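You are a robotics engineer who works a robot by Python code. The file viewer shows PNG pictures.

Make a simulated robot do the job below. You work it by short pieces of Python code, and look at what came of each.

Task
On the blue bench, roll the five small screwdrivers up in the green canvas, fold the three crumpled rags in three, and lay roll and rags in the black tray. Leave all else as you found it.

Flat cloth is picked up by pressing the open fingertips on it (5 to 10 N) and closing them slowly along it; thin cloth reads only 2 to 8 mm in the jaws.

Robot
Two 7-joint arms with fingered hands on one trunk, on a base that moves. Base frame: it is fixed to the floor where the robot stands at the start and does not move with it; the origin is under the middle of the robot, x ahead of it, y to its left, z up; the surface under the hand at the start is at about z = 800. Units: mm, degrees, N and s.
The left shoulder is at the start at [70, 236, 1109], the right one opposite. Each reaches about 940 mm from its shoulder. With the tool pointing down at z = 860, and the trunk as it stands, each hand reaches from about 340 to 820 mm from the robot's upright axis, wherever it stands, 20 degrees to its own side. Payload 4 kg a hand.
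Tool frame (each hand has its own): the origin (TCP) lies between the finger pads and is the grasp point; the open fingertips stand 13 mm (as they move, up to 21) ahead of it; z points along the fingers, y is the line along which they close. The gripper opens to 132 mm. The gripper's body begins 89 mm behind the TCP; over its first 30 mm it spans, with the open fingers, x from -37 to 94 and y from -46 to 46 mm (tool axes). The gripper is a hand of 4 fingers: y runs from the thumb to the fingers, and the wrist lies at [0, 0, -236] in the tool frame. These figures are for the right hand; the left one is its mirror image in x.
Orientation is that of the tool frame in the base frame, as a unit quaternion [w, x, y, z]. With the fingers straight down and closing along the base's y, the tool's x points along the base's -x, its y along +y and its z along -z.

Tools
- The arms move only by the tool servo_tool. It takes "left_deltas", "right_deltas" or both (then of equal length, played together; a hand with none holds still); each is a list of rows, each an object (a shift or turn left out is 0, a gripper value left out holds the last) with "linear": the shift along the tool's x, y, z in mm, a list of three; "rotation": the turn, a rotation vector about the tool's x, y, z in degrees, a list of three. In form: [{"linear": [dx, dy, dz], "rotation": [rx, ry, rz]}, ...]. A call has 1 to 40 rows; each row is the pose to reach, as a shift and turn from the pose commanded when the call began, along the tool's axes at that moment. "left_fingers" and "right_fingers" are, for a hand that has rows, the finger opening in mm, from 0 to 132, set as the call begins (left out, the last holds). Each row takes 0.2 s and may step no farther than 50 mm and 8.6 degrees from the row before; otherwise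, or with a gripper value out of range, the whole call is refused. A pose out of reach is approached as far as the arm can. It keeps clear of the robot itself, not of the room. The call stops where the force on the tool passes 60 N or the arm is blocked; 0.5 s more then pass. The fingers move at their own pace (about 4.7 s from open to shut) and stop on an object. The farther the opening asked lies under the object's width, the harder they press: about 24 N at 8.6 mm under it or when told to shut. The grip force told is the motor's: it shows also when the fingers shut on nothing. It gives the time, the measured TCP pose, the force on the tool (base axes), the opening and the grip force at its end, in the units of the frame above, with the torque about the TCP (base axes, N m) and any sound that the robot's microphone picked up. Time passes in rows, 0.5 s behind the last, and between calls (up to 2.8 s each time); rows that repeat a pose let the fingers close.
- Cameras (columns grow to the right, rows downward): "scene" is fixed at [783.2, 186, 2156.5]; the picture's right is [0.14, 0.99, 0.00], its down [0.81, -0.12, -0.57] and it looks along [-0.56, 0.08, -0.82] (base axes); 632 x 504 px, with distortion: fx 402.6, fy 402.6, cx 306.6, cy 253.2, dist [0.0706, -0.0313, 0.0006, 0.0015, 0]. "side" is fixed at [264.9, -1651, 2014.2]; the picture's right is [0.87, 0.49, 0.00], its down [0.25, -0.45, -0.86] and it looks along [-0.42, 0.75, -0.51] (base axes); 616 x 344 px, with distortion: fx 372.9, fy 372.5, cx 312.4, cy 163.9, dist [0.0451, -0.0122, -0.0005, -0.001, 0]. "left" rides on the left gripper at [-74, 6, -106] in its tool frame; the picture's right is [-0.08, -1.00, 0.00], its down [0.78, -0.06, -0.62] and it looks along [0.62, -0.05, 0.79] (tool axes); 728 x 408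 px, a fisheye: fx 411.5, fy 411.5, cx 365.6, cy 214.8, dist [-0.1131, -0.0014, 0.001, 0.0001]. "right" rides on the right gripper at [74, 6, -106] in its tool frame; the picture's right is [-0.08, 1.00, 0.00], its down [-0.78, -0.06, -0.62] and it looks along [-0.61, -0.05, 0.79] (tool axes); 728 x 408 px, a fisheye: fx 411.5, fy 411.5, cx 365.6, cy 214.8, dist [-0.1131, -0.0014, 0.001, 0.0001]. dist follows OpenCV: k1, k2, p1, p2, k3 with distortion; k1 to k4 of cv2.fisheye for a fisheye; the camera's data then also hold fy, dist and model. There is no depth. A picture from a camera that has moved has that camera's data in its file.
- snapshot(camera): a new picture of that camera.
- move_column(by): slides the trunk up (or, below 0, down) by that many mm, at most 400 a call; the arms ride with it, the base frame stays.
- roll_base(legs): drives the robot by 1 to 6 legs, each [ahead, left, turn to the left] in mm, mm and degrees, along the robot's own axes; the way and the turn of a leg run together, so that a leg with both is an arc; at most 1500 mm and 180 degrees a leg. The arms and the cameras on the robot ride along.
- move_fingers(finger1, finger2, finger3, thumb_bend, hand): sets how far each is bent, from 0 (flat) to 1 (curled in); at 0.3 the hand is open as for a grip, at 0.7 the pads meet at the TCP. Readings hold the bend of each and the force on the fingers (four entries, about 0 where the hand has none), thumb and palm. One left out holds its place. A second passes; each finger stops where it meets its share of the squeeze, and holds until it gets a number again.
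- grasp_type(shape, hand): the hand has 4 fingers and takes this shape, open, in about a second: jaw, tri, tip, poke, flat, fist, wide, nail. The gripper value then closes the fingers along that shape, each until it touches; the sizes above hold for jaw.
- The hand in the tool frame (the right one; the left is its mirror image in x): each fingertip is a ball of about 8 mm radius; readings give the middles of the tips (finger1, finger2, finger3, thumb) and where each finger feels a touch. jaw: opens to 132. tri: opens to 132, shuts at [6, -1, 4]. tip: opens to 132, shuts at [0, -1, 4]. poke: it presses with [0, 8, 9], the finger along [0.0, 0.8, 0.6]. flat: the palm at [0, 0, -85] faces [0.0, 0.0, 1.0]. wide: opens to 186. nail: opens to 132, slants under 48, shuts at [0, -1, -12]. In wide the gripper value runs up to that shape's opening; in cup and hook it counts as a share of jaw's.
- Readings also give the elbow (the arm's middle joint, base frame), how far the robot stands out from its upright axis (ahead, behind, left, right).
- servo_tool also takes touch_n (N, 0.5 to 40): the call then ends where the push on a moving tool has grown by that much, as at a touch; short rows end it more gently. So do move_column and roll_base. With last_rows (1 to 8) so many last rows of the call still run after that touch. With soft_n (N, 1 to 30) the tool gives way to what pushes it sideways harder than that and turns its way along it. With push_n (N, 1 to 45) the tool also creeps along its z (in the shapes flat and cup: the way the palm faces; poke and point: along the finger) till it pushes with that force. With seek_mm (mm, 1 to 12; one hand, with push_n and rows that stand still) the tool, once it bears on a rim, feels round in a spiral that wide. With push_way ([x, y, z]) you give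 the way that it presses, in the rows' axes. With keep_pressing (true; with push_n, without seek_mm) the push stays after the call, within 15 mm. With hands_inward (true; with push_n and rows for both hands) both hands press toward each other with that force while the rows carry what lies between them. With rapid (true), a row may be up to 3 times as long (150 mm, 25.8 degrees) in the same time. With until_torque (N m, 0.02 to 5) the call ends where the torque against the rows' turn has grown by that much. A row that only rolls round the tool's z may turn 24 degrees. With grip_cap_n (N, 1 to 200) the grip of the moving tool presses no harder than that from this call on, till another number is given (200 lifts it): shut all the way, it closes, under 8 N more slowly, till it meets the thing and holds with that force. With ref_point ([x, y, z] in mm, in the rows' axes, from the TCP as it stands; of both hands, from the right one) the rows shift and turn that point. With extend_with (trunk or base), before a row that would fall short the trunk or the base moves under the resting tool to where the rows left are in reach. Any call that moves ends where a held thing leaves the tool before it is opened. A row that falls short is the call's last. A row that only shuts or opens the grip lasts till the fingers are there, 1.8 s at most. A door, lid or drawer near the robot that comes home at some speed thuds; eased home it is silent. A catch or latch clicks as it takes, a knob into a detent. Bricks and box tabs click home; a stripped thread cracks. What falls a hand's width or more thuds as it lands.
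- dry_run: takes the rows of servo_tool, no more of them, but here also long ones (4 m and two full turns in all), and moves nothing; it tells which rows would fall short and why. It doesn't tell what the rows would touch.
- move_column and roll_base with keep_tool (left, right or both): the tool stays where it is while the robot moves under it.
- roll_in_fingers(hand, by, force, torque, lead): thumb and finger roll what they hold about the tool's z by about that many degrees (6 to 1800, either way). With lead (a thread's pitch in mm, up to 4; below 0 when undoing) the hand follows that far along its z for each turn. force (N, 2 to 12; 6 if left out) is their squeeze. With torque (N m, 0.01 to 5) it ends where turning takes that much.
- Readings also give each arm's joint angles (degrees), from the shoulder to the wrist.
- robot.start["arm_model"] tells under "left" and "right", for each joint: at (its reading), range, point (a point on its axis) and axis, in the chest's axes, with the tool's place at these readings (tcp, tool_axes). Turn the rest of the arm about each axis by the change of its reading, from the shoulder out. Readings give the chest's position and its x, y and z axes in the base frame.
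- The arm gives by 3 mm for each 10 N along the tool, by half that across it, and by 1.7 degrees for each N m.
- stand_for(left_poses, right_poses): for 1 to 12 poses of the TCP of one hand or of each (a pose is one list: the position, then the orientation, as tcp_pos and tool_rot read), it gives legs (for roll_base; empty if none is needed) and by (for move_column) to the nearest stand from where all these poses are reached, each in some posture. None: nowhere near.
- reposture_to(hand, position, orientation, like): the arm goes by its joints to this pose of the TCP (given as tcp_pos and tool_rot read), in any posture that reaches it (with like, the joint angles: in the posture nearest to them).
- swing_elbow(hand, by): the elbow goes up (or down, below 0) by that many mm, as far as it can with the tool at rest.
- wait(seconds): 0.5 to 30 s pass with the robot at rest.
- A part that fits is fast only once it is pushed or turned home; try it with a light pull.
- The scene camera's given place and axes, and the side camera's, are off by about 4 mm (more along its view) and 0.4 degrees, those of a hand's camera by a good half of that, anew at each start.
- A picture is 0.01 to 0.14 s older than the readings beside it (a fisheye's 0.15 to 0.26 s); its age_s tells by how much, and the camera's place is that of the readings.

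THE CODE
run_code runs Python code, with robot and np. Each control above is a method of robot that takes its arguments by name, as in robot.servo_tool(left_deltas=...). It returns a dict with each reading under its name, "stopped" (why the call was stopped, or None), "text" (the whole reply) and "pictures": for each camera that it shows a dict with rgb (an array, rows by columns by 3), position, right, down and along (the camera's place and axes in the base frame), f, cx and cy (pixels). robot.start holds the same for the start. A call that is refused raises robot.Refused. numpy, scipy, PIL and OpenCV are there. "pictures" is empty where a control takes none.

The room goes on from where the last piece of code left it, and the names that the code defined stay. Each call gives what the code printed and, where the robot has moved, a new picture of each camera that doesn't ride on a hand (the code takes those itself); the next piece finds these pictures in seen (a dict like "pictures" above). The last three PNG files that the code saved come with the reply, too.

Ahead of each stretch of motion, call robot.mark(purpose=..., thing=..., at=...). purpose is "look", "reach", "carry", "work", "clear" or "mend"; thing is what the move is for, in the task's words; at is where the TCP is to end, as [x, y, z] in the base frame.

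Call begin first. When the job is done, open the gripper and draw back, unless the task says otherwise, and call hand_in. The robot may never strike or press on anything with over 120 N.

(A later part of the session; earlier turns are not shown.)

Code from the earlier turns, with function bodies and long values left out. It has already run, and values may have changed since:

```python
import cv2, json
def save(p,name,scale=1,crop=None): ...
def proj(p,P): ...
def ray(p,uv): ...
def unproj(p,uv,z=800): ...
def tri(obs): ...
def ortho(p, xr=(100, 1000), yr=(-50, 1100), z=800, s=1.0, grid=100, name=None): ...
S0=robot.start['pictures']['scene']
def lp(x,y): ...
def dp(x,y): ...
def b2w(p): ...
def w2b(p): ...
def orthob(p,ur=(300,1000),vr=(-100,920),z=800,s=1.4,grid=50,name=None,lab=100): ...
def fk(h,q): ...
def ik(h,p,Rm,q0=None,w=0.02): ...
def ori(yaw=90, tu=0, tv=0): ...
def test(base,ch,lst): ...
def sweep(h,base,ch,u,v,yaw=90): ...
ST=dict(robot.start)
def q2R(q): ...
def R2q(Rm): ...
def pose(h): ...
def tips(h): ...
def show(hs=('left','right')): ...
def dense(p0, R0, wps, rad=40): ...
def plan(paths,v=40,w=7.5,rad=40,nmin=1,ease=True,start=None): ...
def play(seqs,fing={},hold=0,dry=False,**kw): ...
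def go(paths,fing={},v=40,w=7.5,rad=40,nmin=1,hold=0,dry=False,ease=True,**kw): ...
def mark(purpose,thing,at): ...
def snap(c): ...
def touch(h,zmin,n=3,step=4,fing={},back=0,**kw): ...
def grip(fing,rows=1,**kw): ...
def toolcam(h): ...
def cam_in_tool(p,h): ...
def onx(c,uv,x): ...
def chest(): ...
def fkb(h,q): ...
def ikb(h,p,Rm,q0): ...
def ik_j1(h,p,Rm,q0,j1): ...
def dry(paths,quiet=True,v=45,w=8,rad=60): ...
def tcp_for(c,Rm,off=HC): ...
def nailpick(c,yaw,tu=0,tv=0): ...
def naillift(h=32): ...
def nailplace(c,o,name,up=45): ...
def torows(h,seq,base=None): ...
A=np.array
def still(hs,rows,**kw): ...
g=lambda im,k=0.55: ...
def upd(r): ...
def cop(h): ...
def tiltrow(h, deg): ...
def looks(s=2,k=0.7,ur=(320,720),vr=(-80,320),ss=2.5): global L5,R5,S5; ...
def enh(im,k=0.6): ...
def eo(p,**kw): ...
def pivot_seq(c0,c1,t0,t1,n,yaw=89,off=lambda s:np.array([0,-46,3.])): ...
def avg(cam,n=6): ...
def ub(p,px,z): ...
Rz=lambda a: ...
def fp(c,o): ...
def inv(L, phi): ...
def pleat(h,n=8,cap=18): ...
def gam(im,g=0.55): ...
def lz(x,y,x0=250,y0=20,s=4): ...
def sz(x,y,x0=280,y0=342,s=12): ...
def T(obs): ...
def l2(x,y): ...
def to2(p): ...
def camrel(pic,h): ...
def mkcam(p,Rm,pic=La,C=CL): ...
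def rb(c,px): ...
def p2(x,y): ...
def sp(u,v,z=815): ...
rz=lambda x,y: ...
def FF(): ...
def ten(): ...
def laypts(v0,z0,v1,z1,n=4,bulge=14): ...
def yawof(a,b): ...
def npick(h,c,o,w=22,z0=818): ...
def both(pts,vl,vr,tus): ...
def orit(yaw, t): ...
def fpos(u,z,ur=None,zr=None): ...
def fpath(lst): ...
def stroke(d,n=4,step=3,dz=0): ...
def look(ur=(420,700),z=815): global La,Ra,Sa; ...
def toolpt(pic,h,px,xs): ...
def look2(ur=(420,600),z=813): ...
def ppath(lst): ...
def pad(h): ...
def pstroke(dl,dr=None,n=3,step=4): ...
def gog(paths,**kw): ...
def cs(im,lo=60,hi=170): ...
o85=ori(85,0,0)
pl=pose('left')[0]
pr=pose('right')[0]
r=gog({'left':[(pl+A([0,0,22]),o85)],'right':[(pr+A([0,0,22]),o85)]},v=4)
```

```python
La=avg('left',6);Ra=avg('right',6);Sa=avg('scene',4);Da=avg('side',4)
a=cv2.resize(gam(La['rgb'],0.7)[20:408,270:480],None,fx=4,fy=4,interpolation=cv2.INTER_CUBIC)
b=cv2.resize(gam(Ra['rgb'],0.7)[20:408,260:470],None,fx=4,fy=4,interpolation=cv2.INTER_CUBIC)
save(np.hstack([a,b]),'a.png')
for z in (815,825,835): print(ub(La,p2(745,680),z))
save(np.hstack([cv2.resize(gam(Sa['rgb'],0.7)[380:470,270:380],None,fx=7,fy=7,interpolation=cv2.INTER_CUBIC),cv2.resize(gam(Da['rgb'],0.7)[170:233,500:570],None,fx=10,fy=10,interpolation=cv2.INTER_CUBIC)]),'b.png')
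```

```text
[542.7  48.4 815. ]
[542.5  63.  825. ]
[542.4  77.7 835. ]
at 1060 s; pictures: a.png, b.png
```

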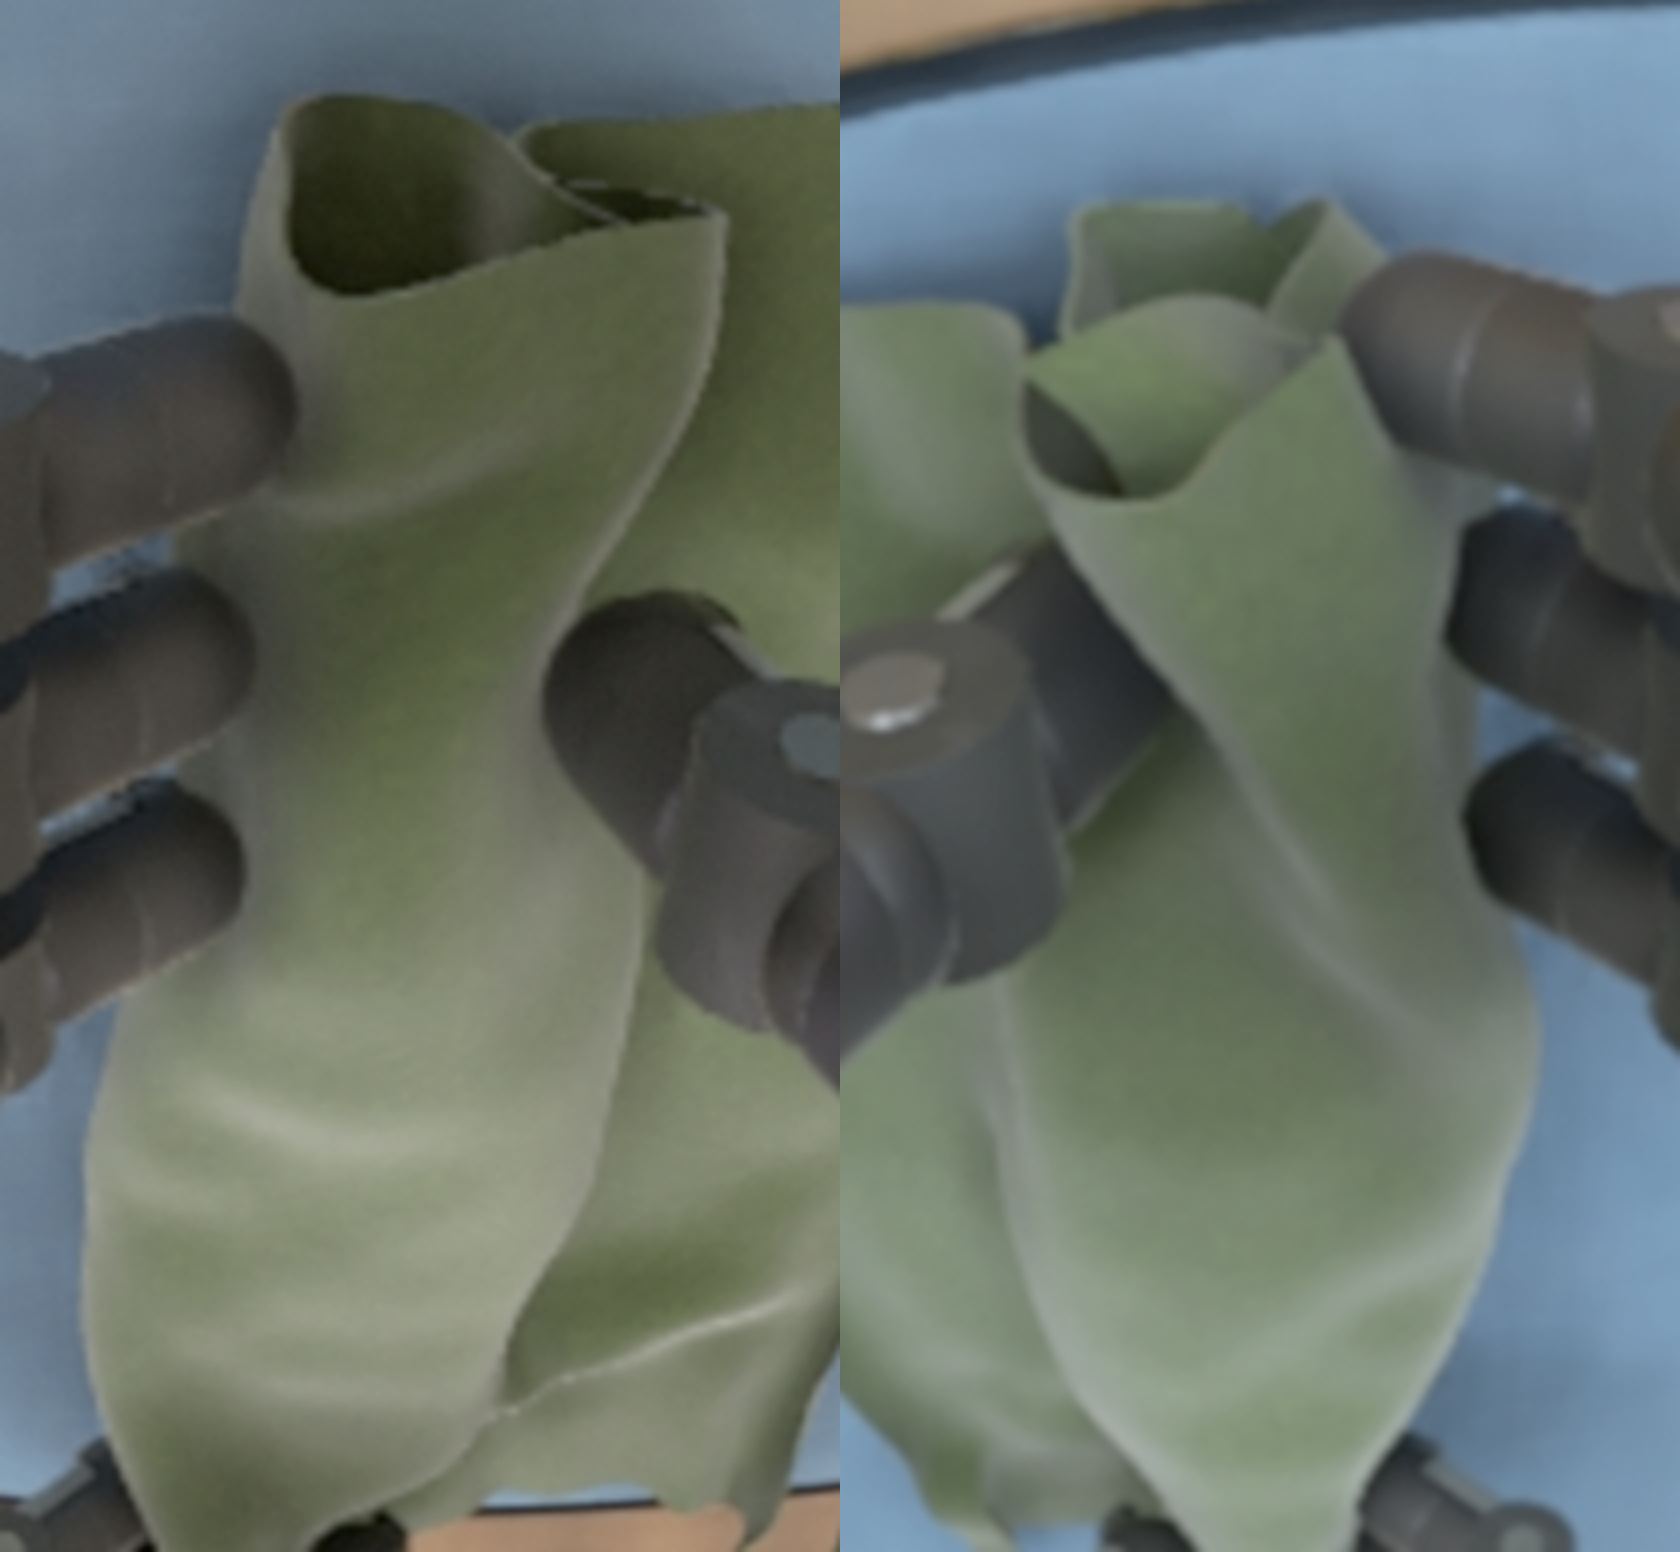

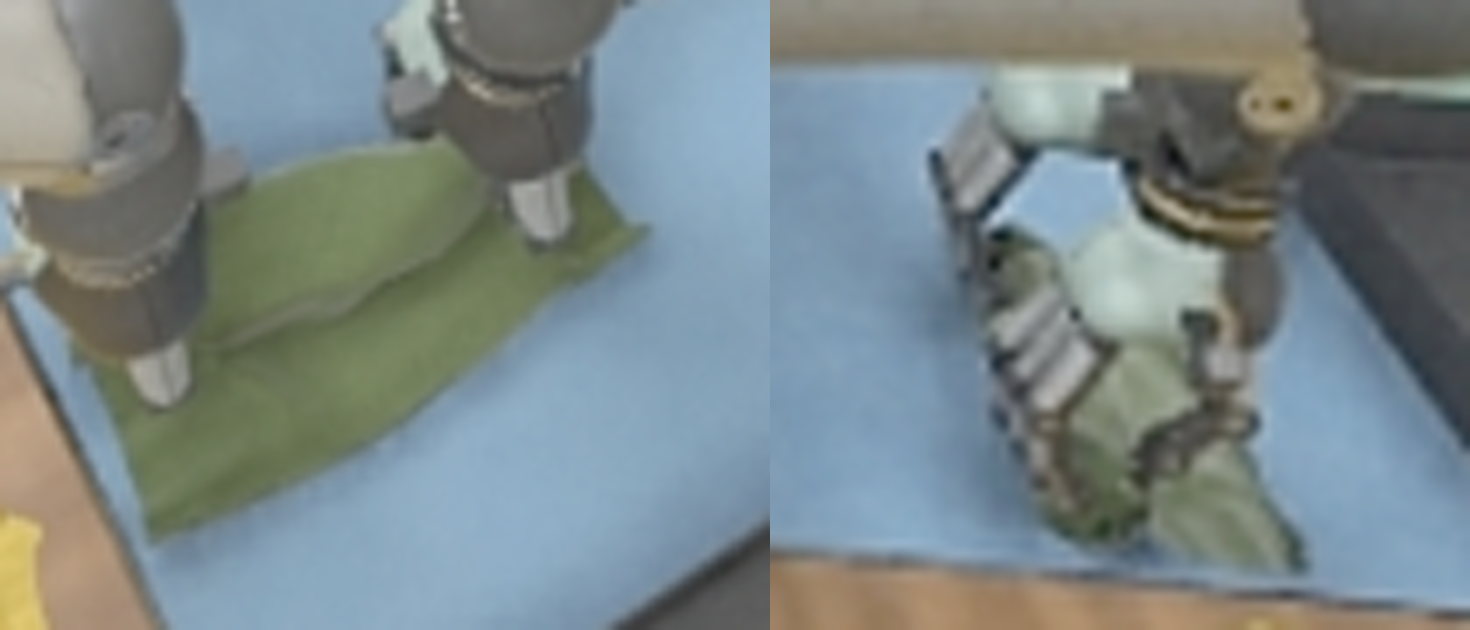

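```python
mark('mend','canvas roll',(540,158,831))
r=gog({'left':[((540.5,158.5,830.5),o85)],'right':[((517,-16.5,834),o85)]},v=2)
grip({'left':0,'right':0},rows=2,grip_cap_n=26)
show(); print(ST['left_bend'],ST['right_bend']); print(ST['left_fingertips'],ST['right_fingertips'])
look(ur=(440,760))
```

```text
t 1062.8 stopped: None
left [538.9 158.2 832.5] z [ 0. -0. -1.] y [-1.    0.09 -0.  ] F [-1.8 -0.5  4.9] w 3.4 gf 23.9 ff [0.0, 0.0, 0.0, 0.1, 1.7, 0.1] q [112, 11, -119, 104, -61, 15, -4]
right [518.  -16.  835.6] z [-0.  0. -1.] y [-1.    0.09  0.  ] F [-0.3 -0.4  4.1] w 0.0 gf 5.2 ff [0.0, 0.0, 1.3, 0.0, 0.6, 0.1] q [114, 31, -121, 117, -64, 10, -2]
[0.76, 0.67, 0.72, 0.71] [0.73, 0.69, 0.71, 0.7]
[[-22.6, -4.5, 0.2], [0.1, 13.4, 6.9], [23.3, 4.4, 3.4], [0.3, -3.6, -1.9]] [[22.4, -0.6, 5.1], [0.4, 10.7, 5.1], [-23.8, 7.2, 4.4], [-0.3, -9.7, 3.6]]
at 1063 s; pictures: scene, side, lr.png, a.png
```

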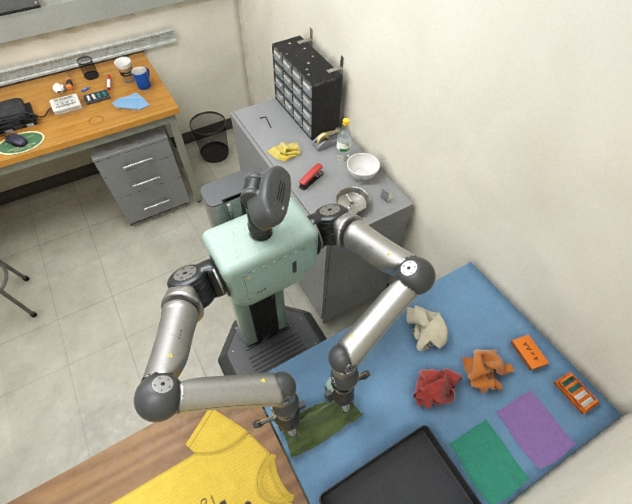

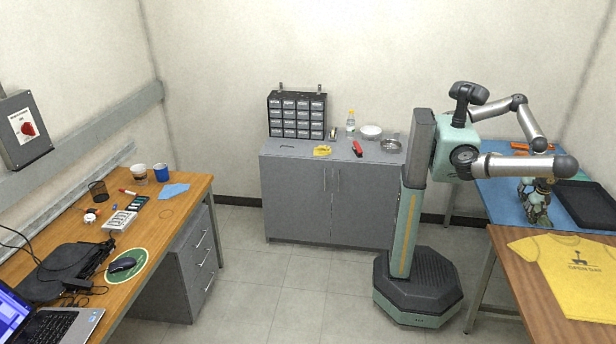

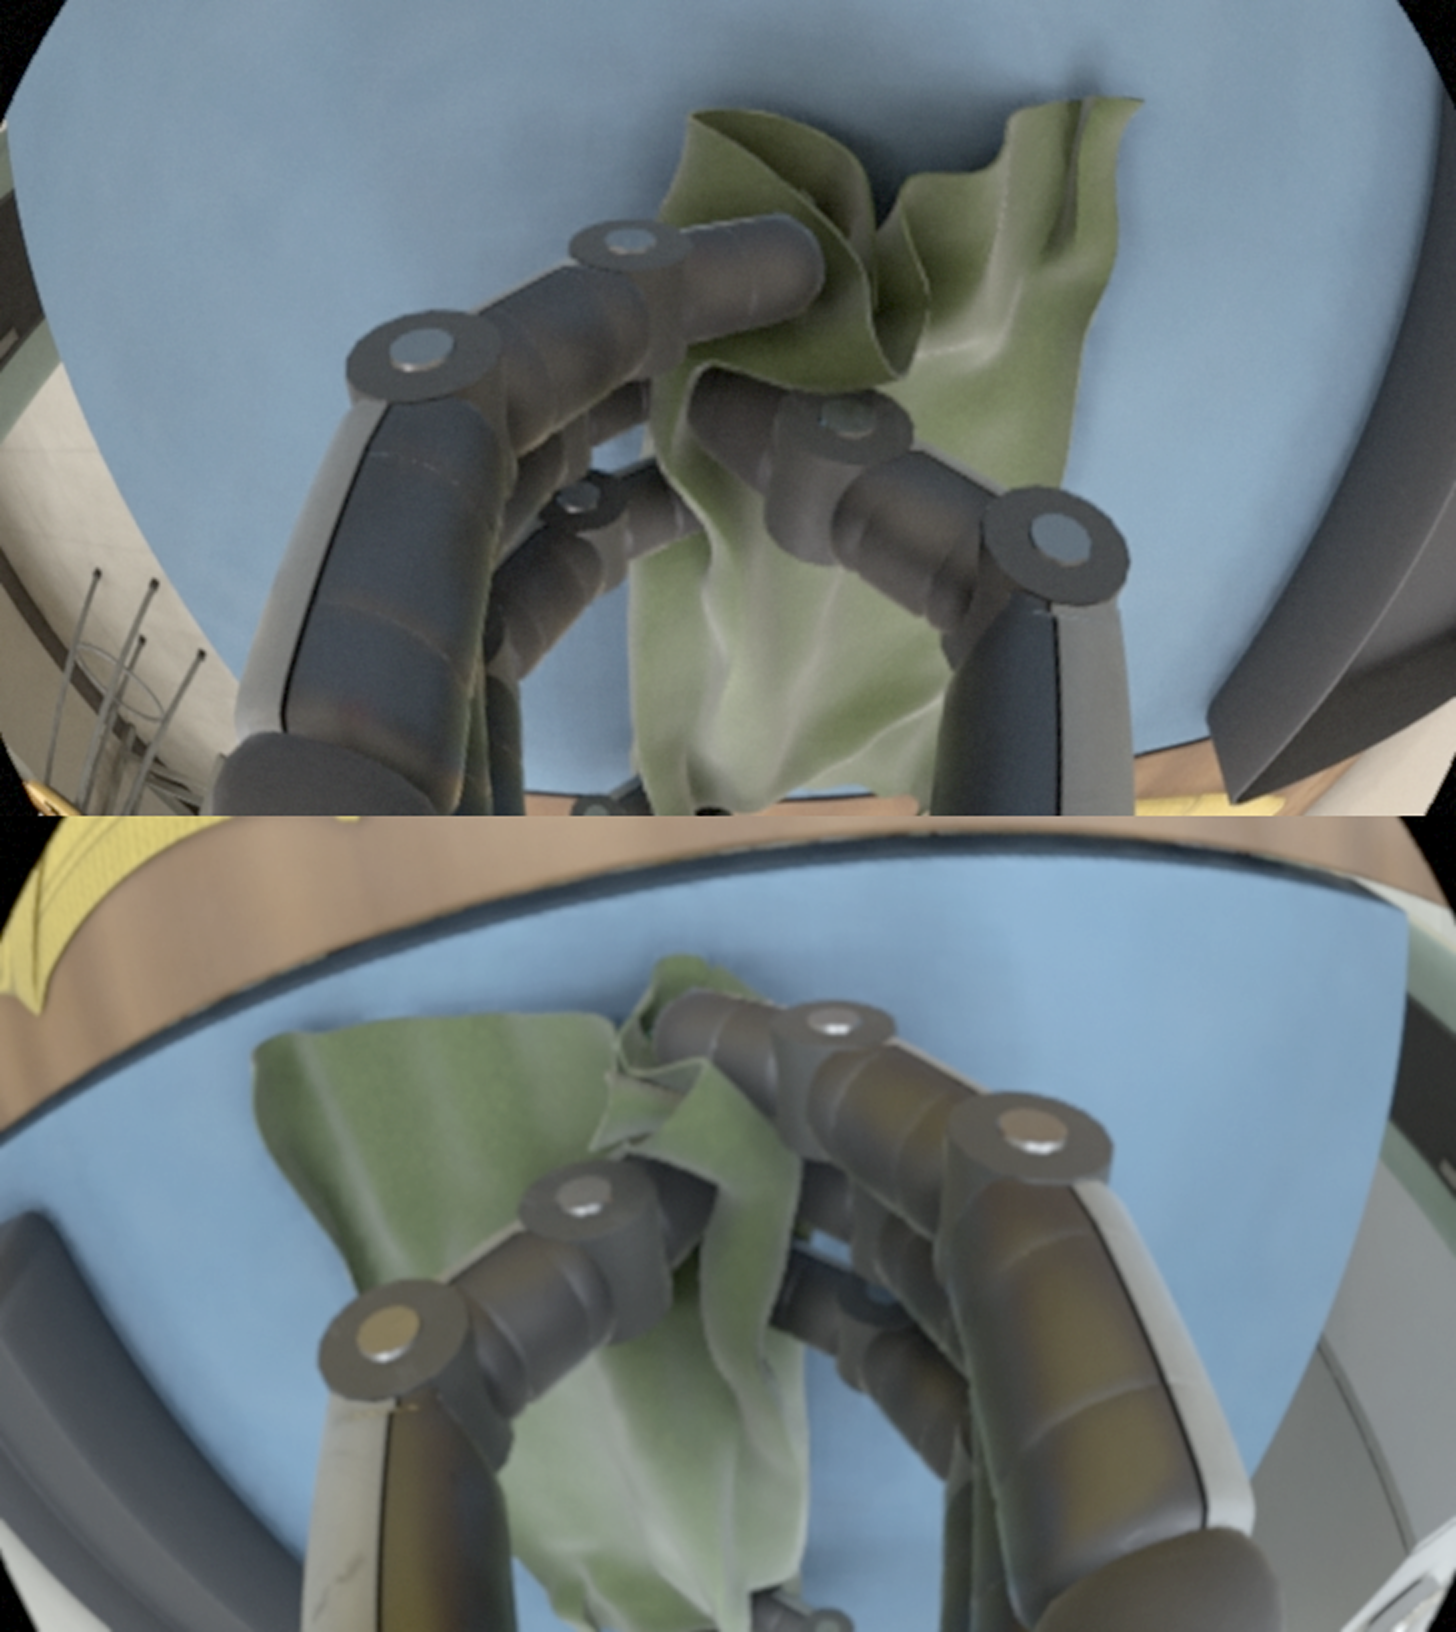

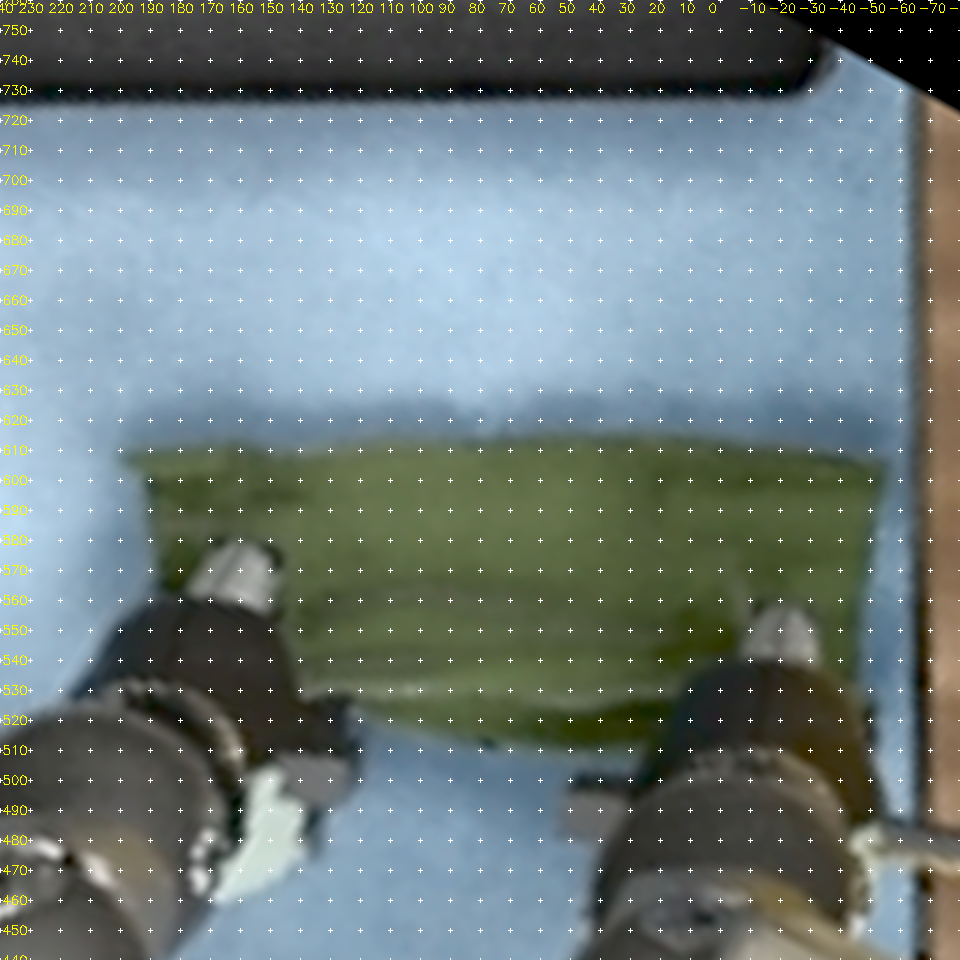

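```python
r=gog({'left':[((539.5,158.3,836),o85)],'right':[((518,-16,839),o85)]},v=2,hold=3)
show(); print(ST['left_bend'],ST['right_bend']); print(ST['left_fingertips'],ST['right_fingertips'])
look(ur=(440,760))
```

```text
t 1065.0 stopped: None
left [539.6 158.4 834.6] z [ 0. -0. -1.] y [-1.    0.09 -0.  ] F [-0.9 -1.5  2.6] w 1.5 gf 24.3 ff [0.0, 0.1, 0.1, 0.0, 1.0, 0.0] q [112, 11, -119, 104, -62, 16, -4]
right [517.4 -16.3 837.6] z [-0.  0. -1.] y [-1.    0.09  0.  ] F [0.1 0.1 0.6] w 0.0 gf 15.2 ff [0.1, 0.0, 0.1, 0.0, 0.0, 0.0] q [115, 31, -121, 118, -64, 10, -2]
[0.76, 0.66, 0.72, 0.71] [0.75, 0.68, 0.72, 0.7]
[[-22.9, -5.9, -0.2], [0.1, 13.4, 6.9], [23.2, 4.1, 3.4], [0.3, -3.6, -1.9]] [[23.5, -5.6, 2.7], [-0.1, 10.2, 7.1], [-22.9, 3.1, 4.6], [-0.2, -6.8, 3.6]]
at 1066 s; pictures: scene, side, lr.png, a.png
```

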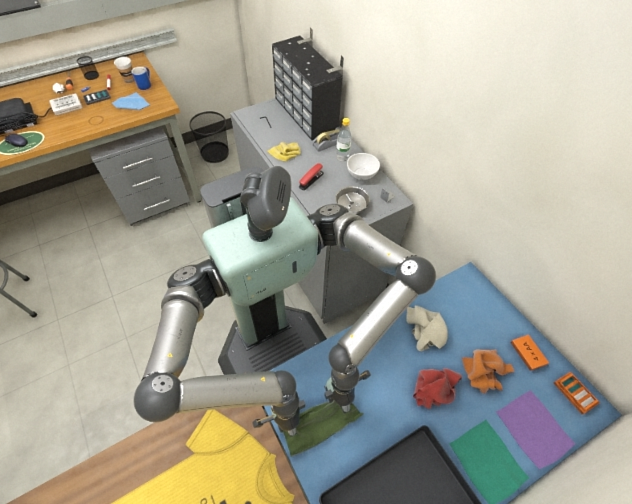

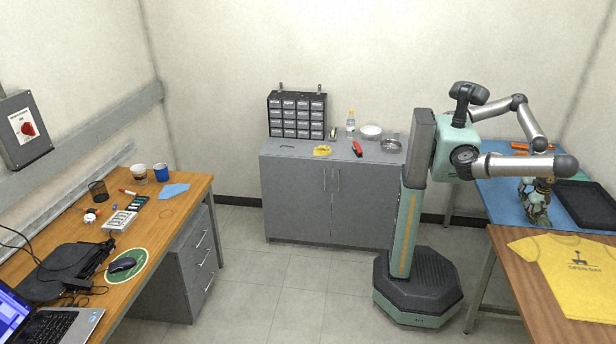

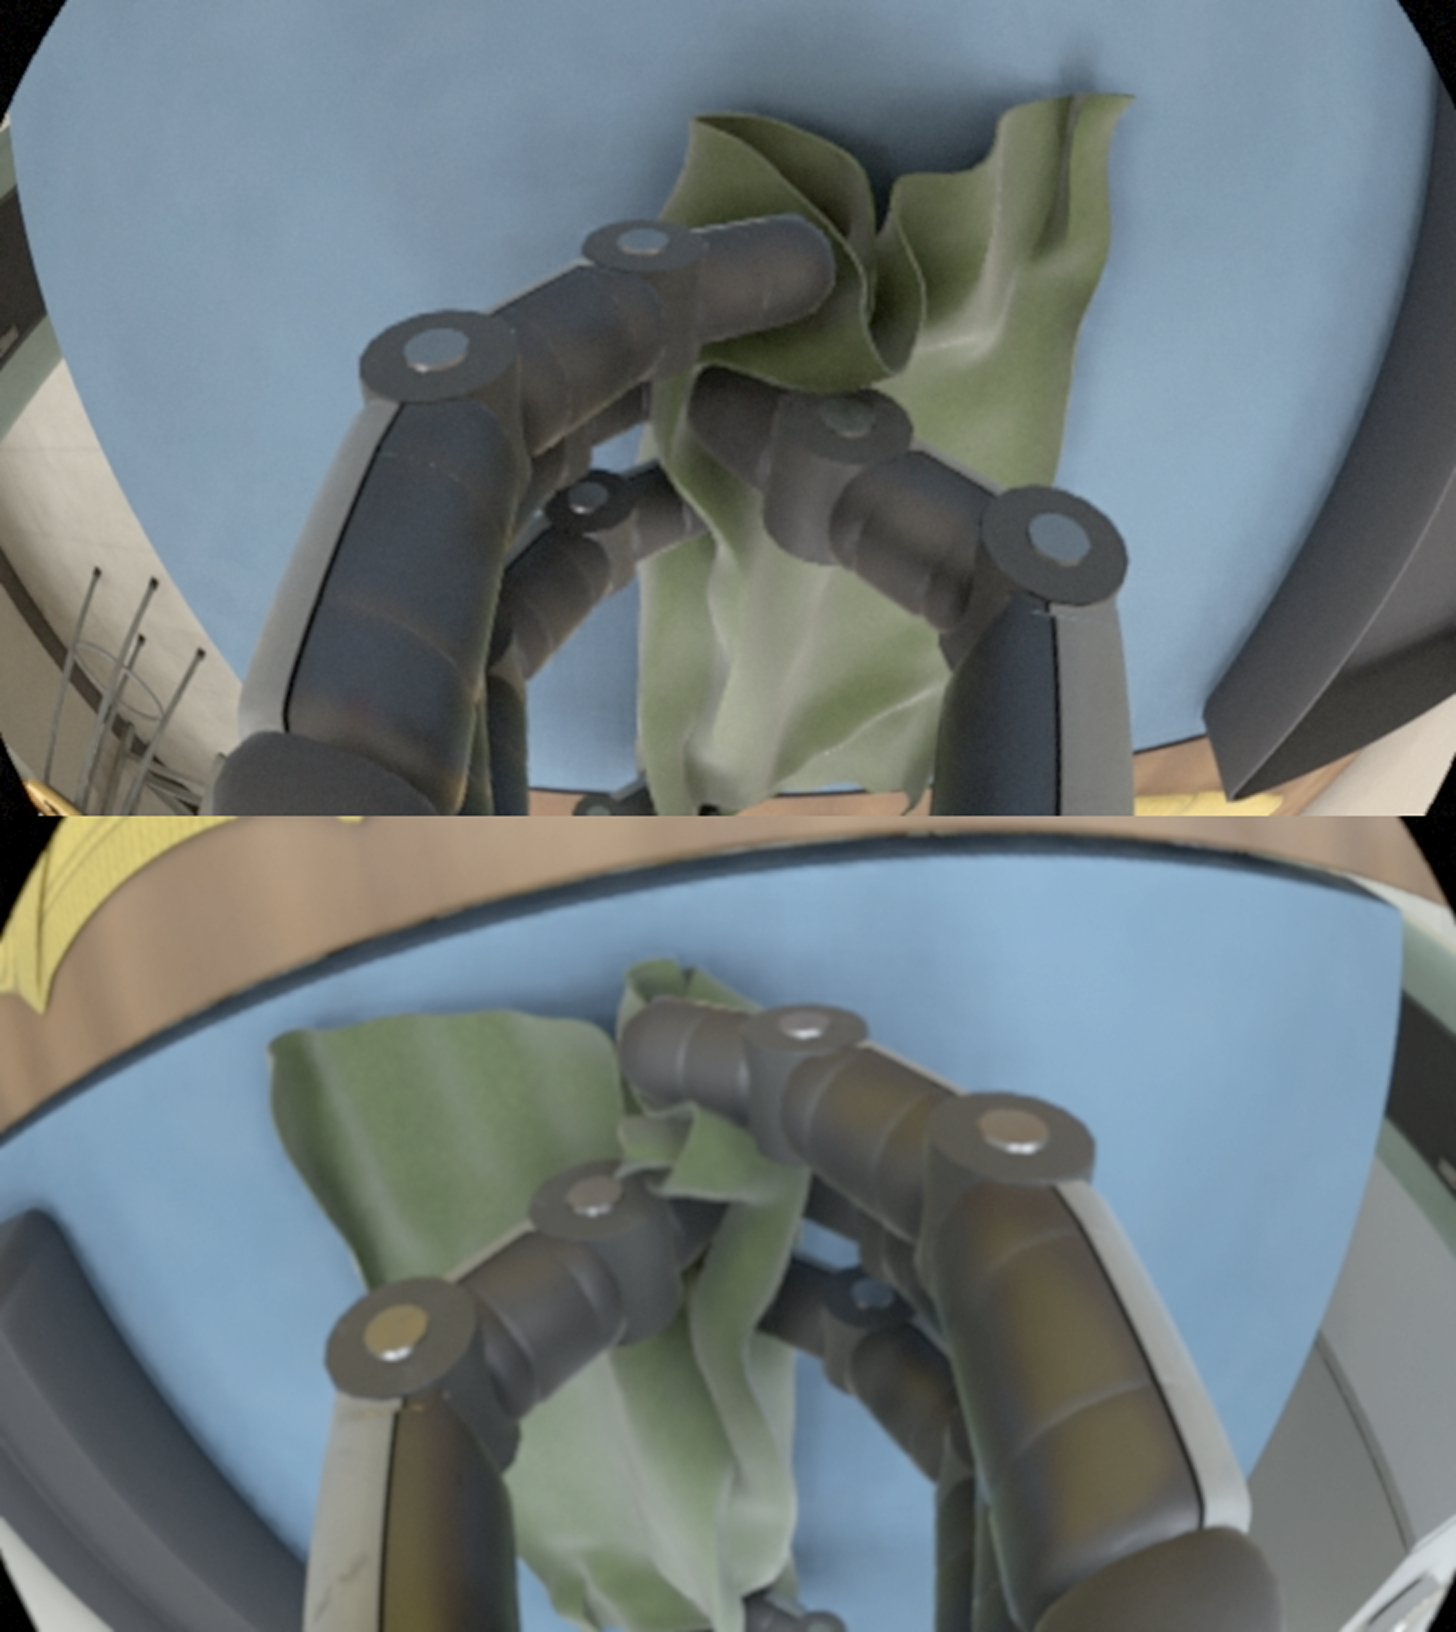

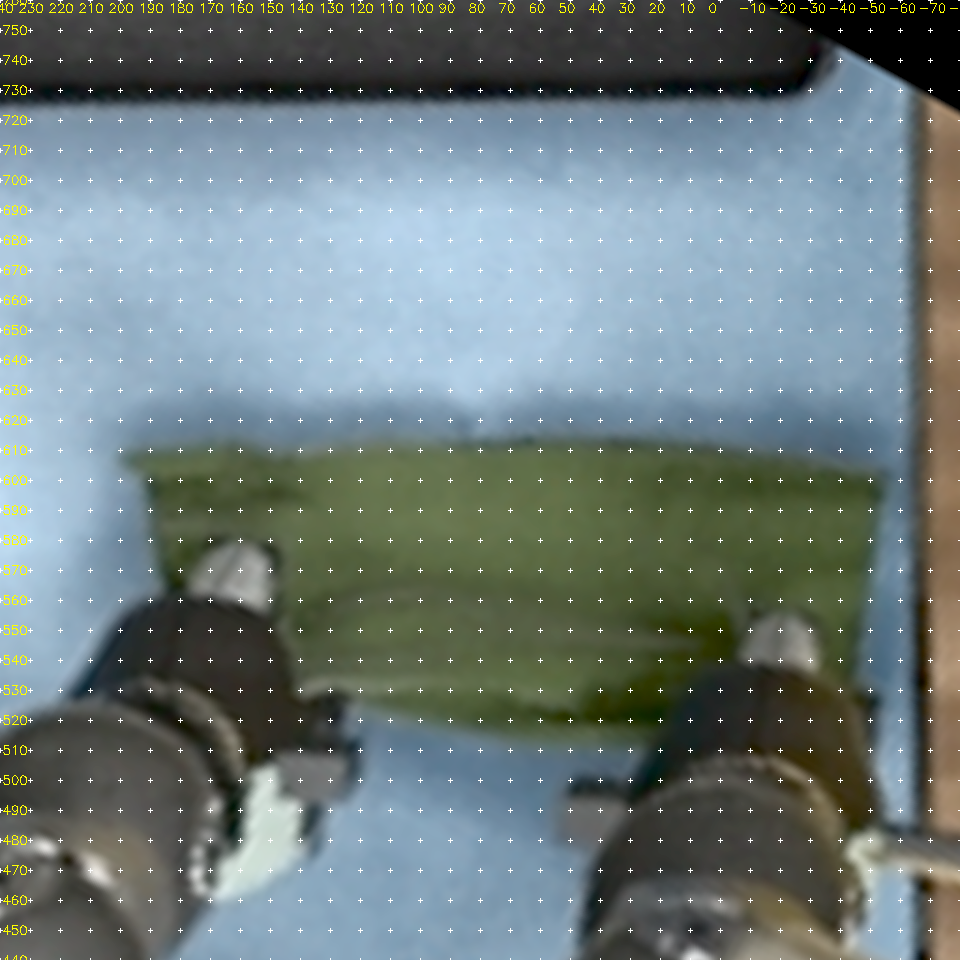

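```python
mark('carry','canvas roll',(815,170,840))
F0=(A(ST['left_force']),A(ST['right_force']))
r=gog({'left':[((539.6,158.4,866),o85)],'right':[((517.4,-16.3,869),o85)]},v=4,hold=3)
show(); print(ST['left_mean force'],ST['right_mean force']); print(ST['left_fingertips'],ST['right_fingertips'])
look(ur=(440,760))
Da=avg('side',4)
save(cv2.resize(gam(Da['rgb'],0.7)[160:240,495:575],None,fx=10,fy=10,interpolation=cv2.INTER_CUBIC),'b.png')
```

```text
t 1068.6 stopped: None
left [540.2 158.2 865. ] z [-0. -0. -1.] y [-1.    0.09  0.  ] F [-0.3 -3.1 -0.6] w 0.0 gf 24.0 ff [0.0, 0.1, 0.1, 0.0, 0.0, 0.0] q [115, 12, -117, 105, -64, 19, -4]
right [517.8 -15.7 869.1] z [ 0. -0. -1.] y [-1.    0.09 -0.  ] F [ 0.6  1.6 -0.4] w 0.0 gf 24.0 ff [0.0, 0.1, 0.0, 0.0, 0.0, 0.0] q [118, 32, -119, 119, -67, 14, -1]
[0.83, -3.04, -0.68] [0.01, 1.81, -0.38]
[[-23.3, -9.1, -1.4], [-0.3, 13.7, 8.1], [23.4, 0.7, 4.0], [0.0, -1.8, -1.4]] [[23.3, -11.6, -0.9], [0.0, 13.6, 6.8], [-23.5, 1.9, 3.5], [-0.1, -5.9, 2.3]]
at 1072 s; pictures: scene, side, lr.png, a.png, b.png
```

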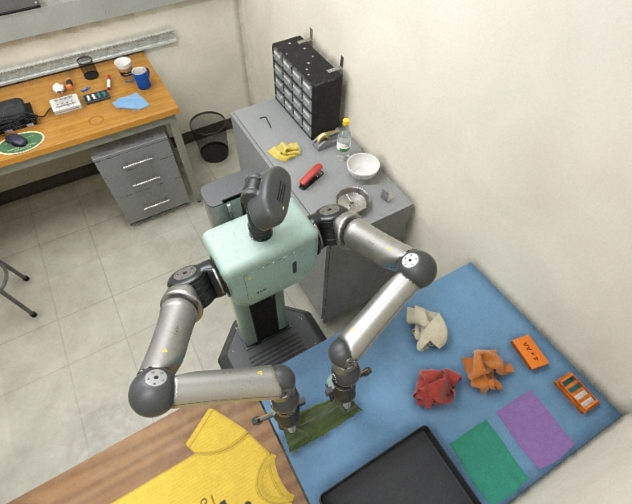

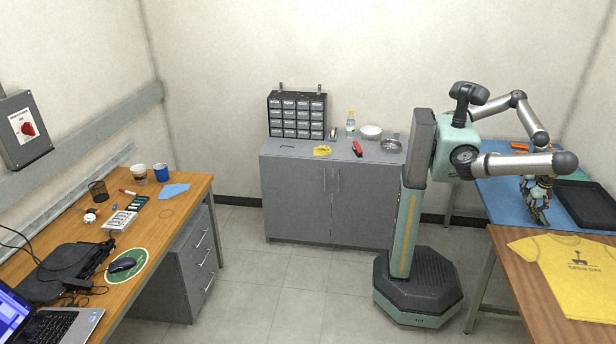

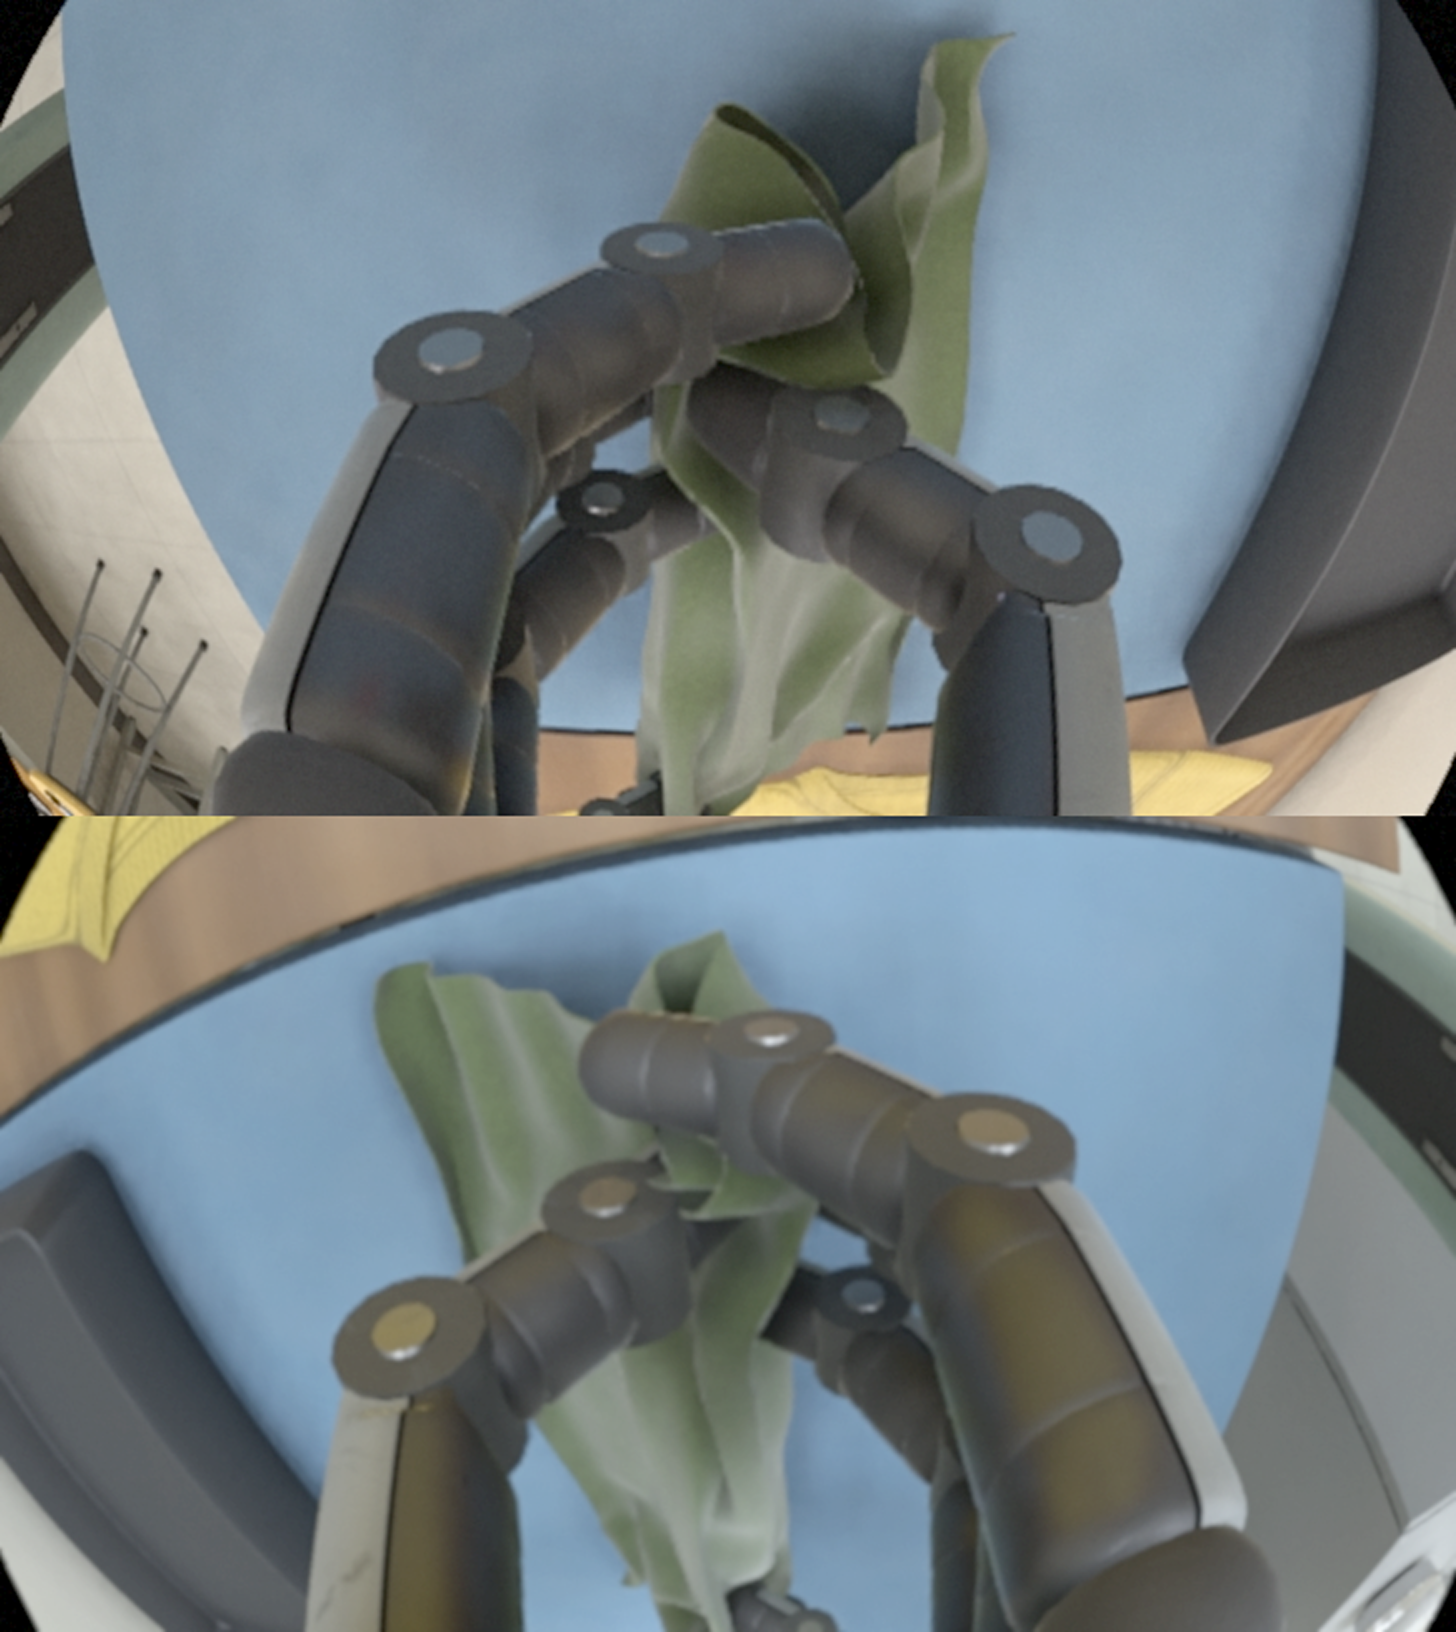

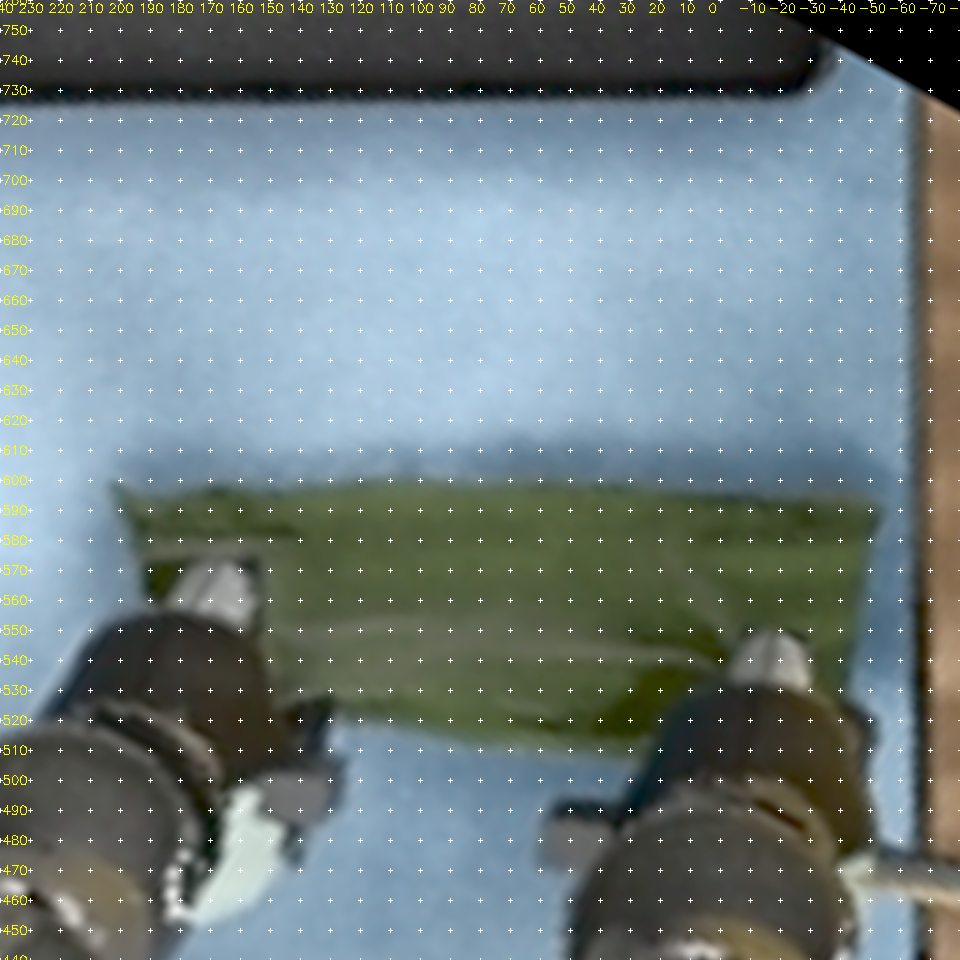

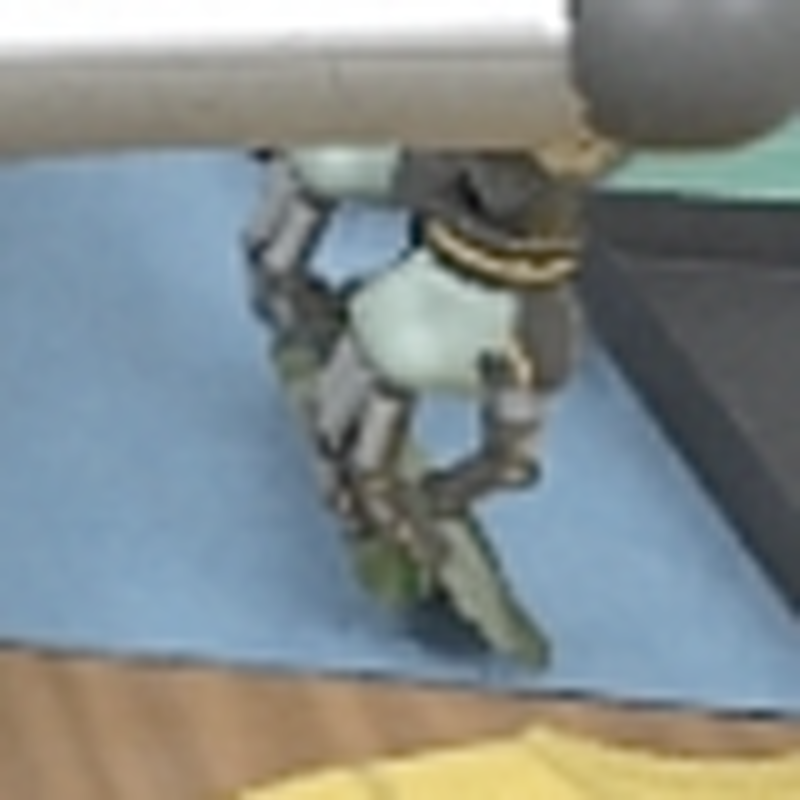

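```python
save(gam(eo(Sa,ur=(690,1010),vr=(-70,400),z=840,s=2.5,grid=20),0.55),'a.png')
save(gam(eo(S0,ur=(690,1010),vr=(-70,400),z=803,s=2.5,grid=20),0.55),'b.png')
print(chest())
for u,t in ((905,28),(920,32),(930,35)):
    print(u,t)
    try: dry({'left':[((540,170,940),ori(87,0,0)),((760,235,940),ori(90,15,0)),((u-55,240,900),ori(90,t-4,0)),((u,240,846),ori(90,t,0))],'right':[((520,-4,943),ori(87,0,0)),((760,61,943),ori(90,15,0)),((u-55,66,903),ori(90,t-4,0)),((u,66,849),ori(90,t,0))]})
    except Exception as e: print(e)
```

```text
(array([  61.83282802,  129.82585019, 1149.7       ]), array([[ 1.00002034e+00, -3.94791809e-04,  3.86829256e-03],
       [ 3.94791809e-04,  1.00002034e+00, -5.35081945e-04],
       [-3.80000000e-03,  5.00000000e-04,  1.00000000e+00]]))
905 28
920 32
930 35
at 1074 s; pictures: scene, side, a.png, b.png
```

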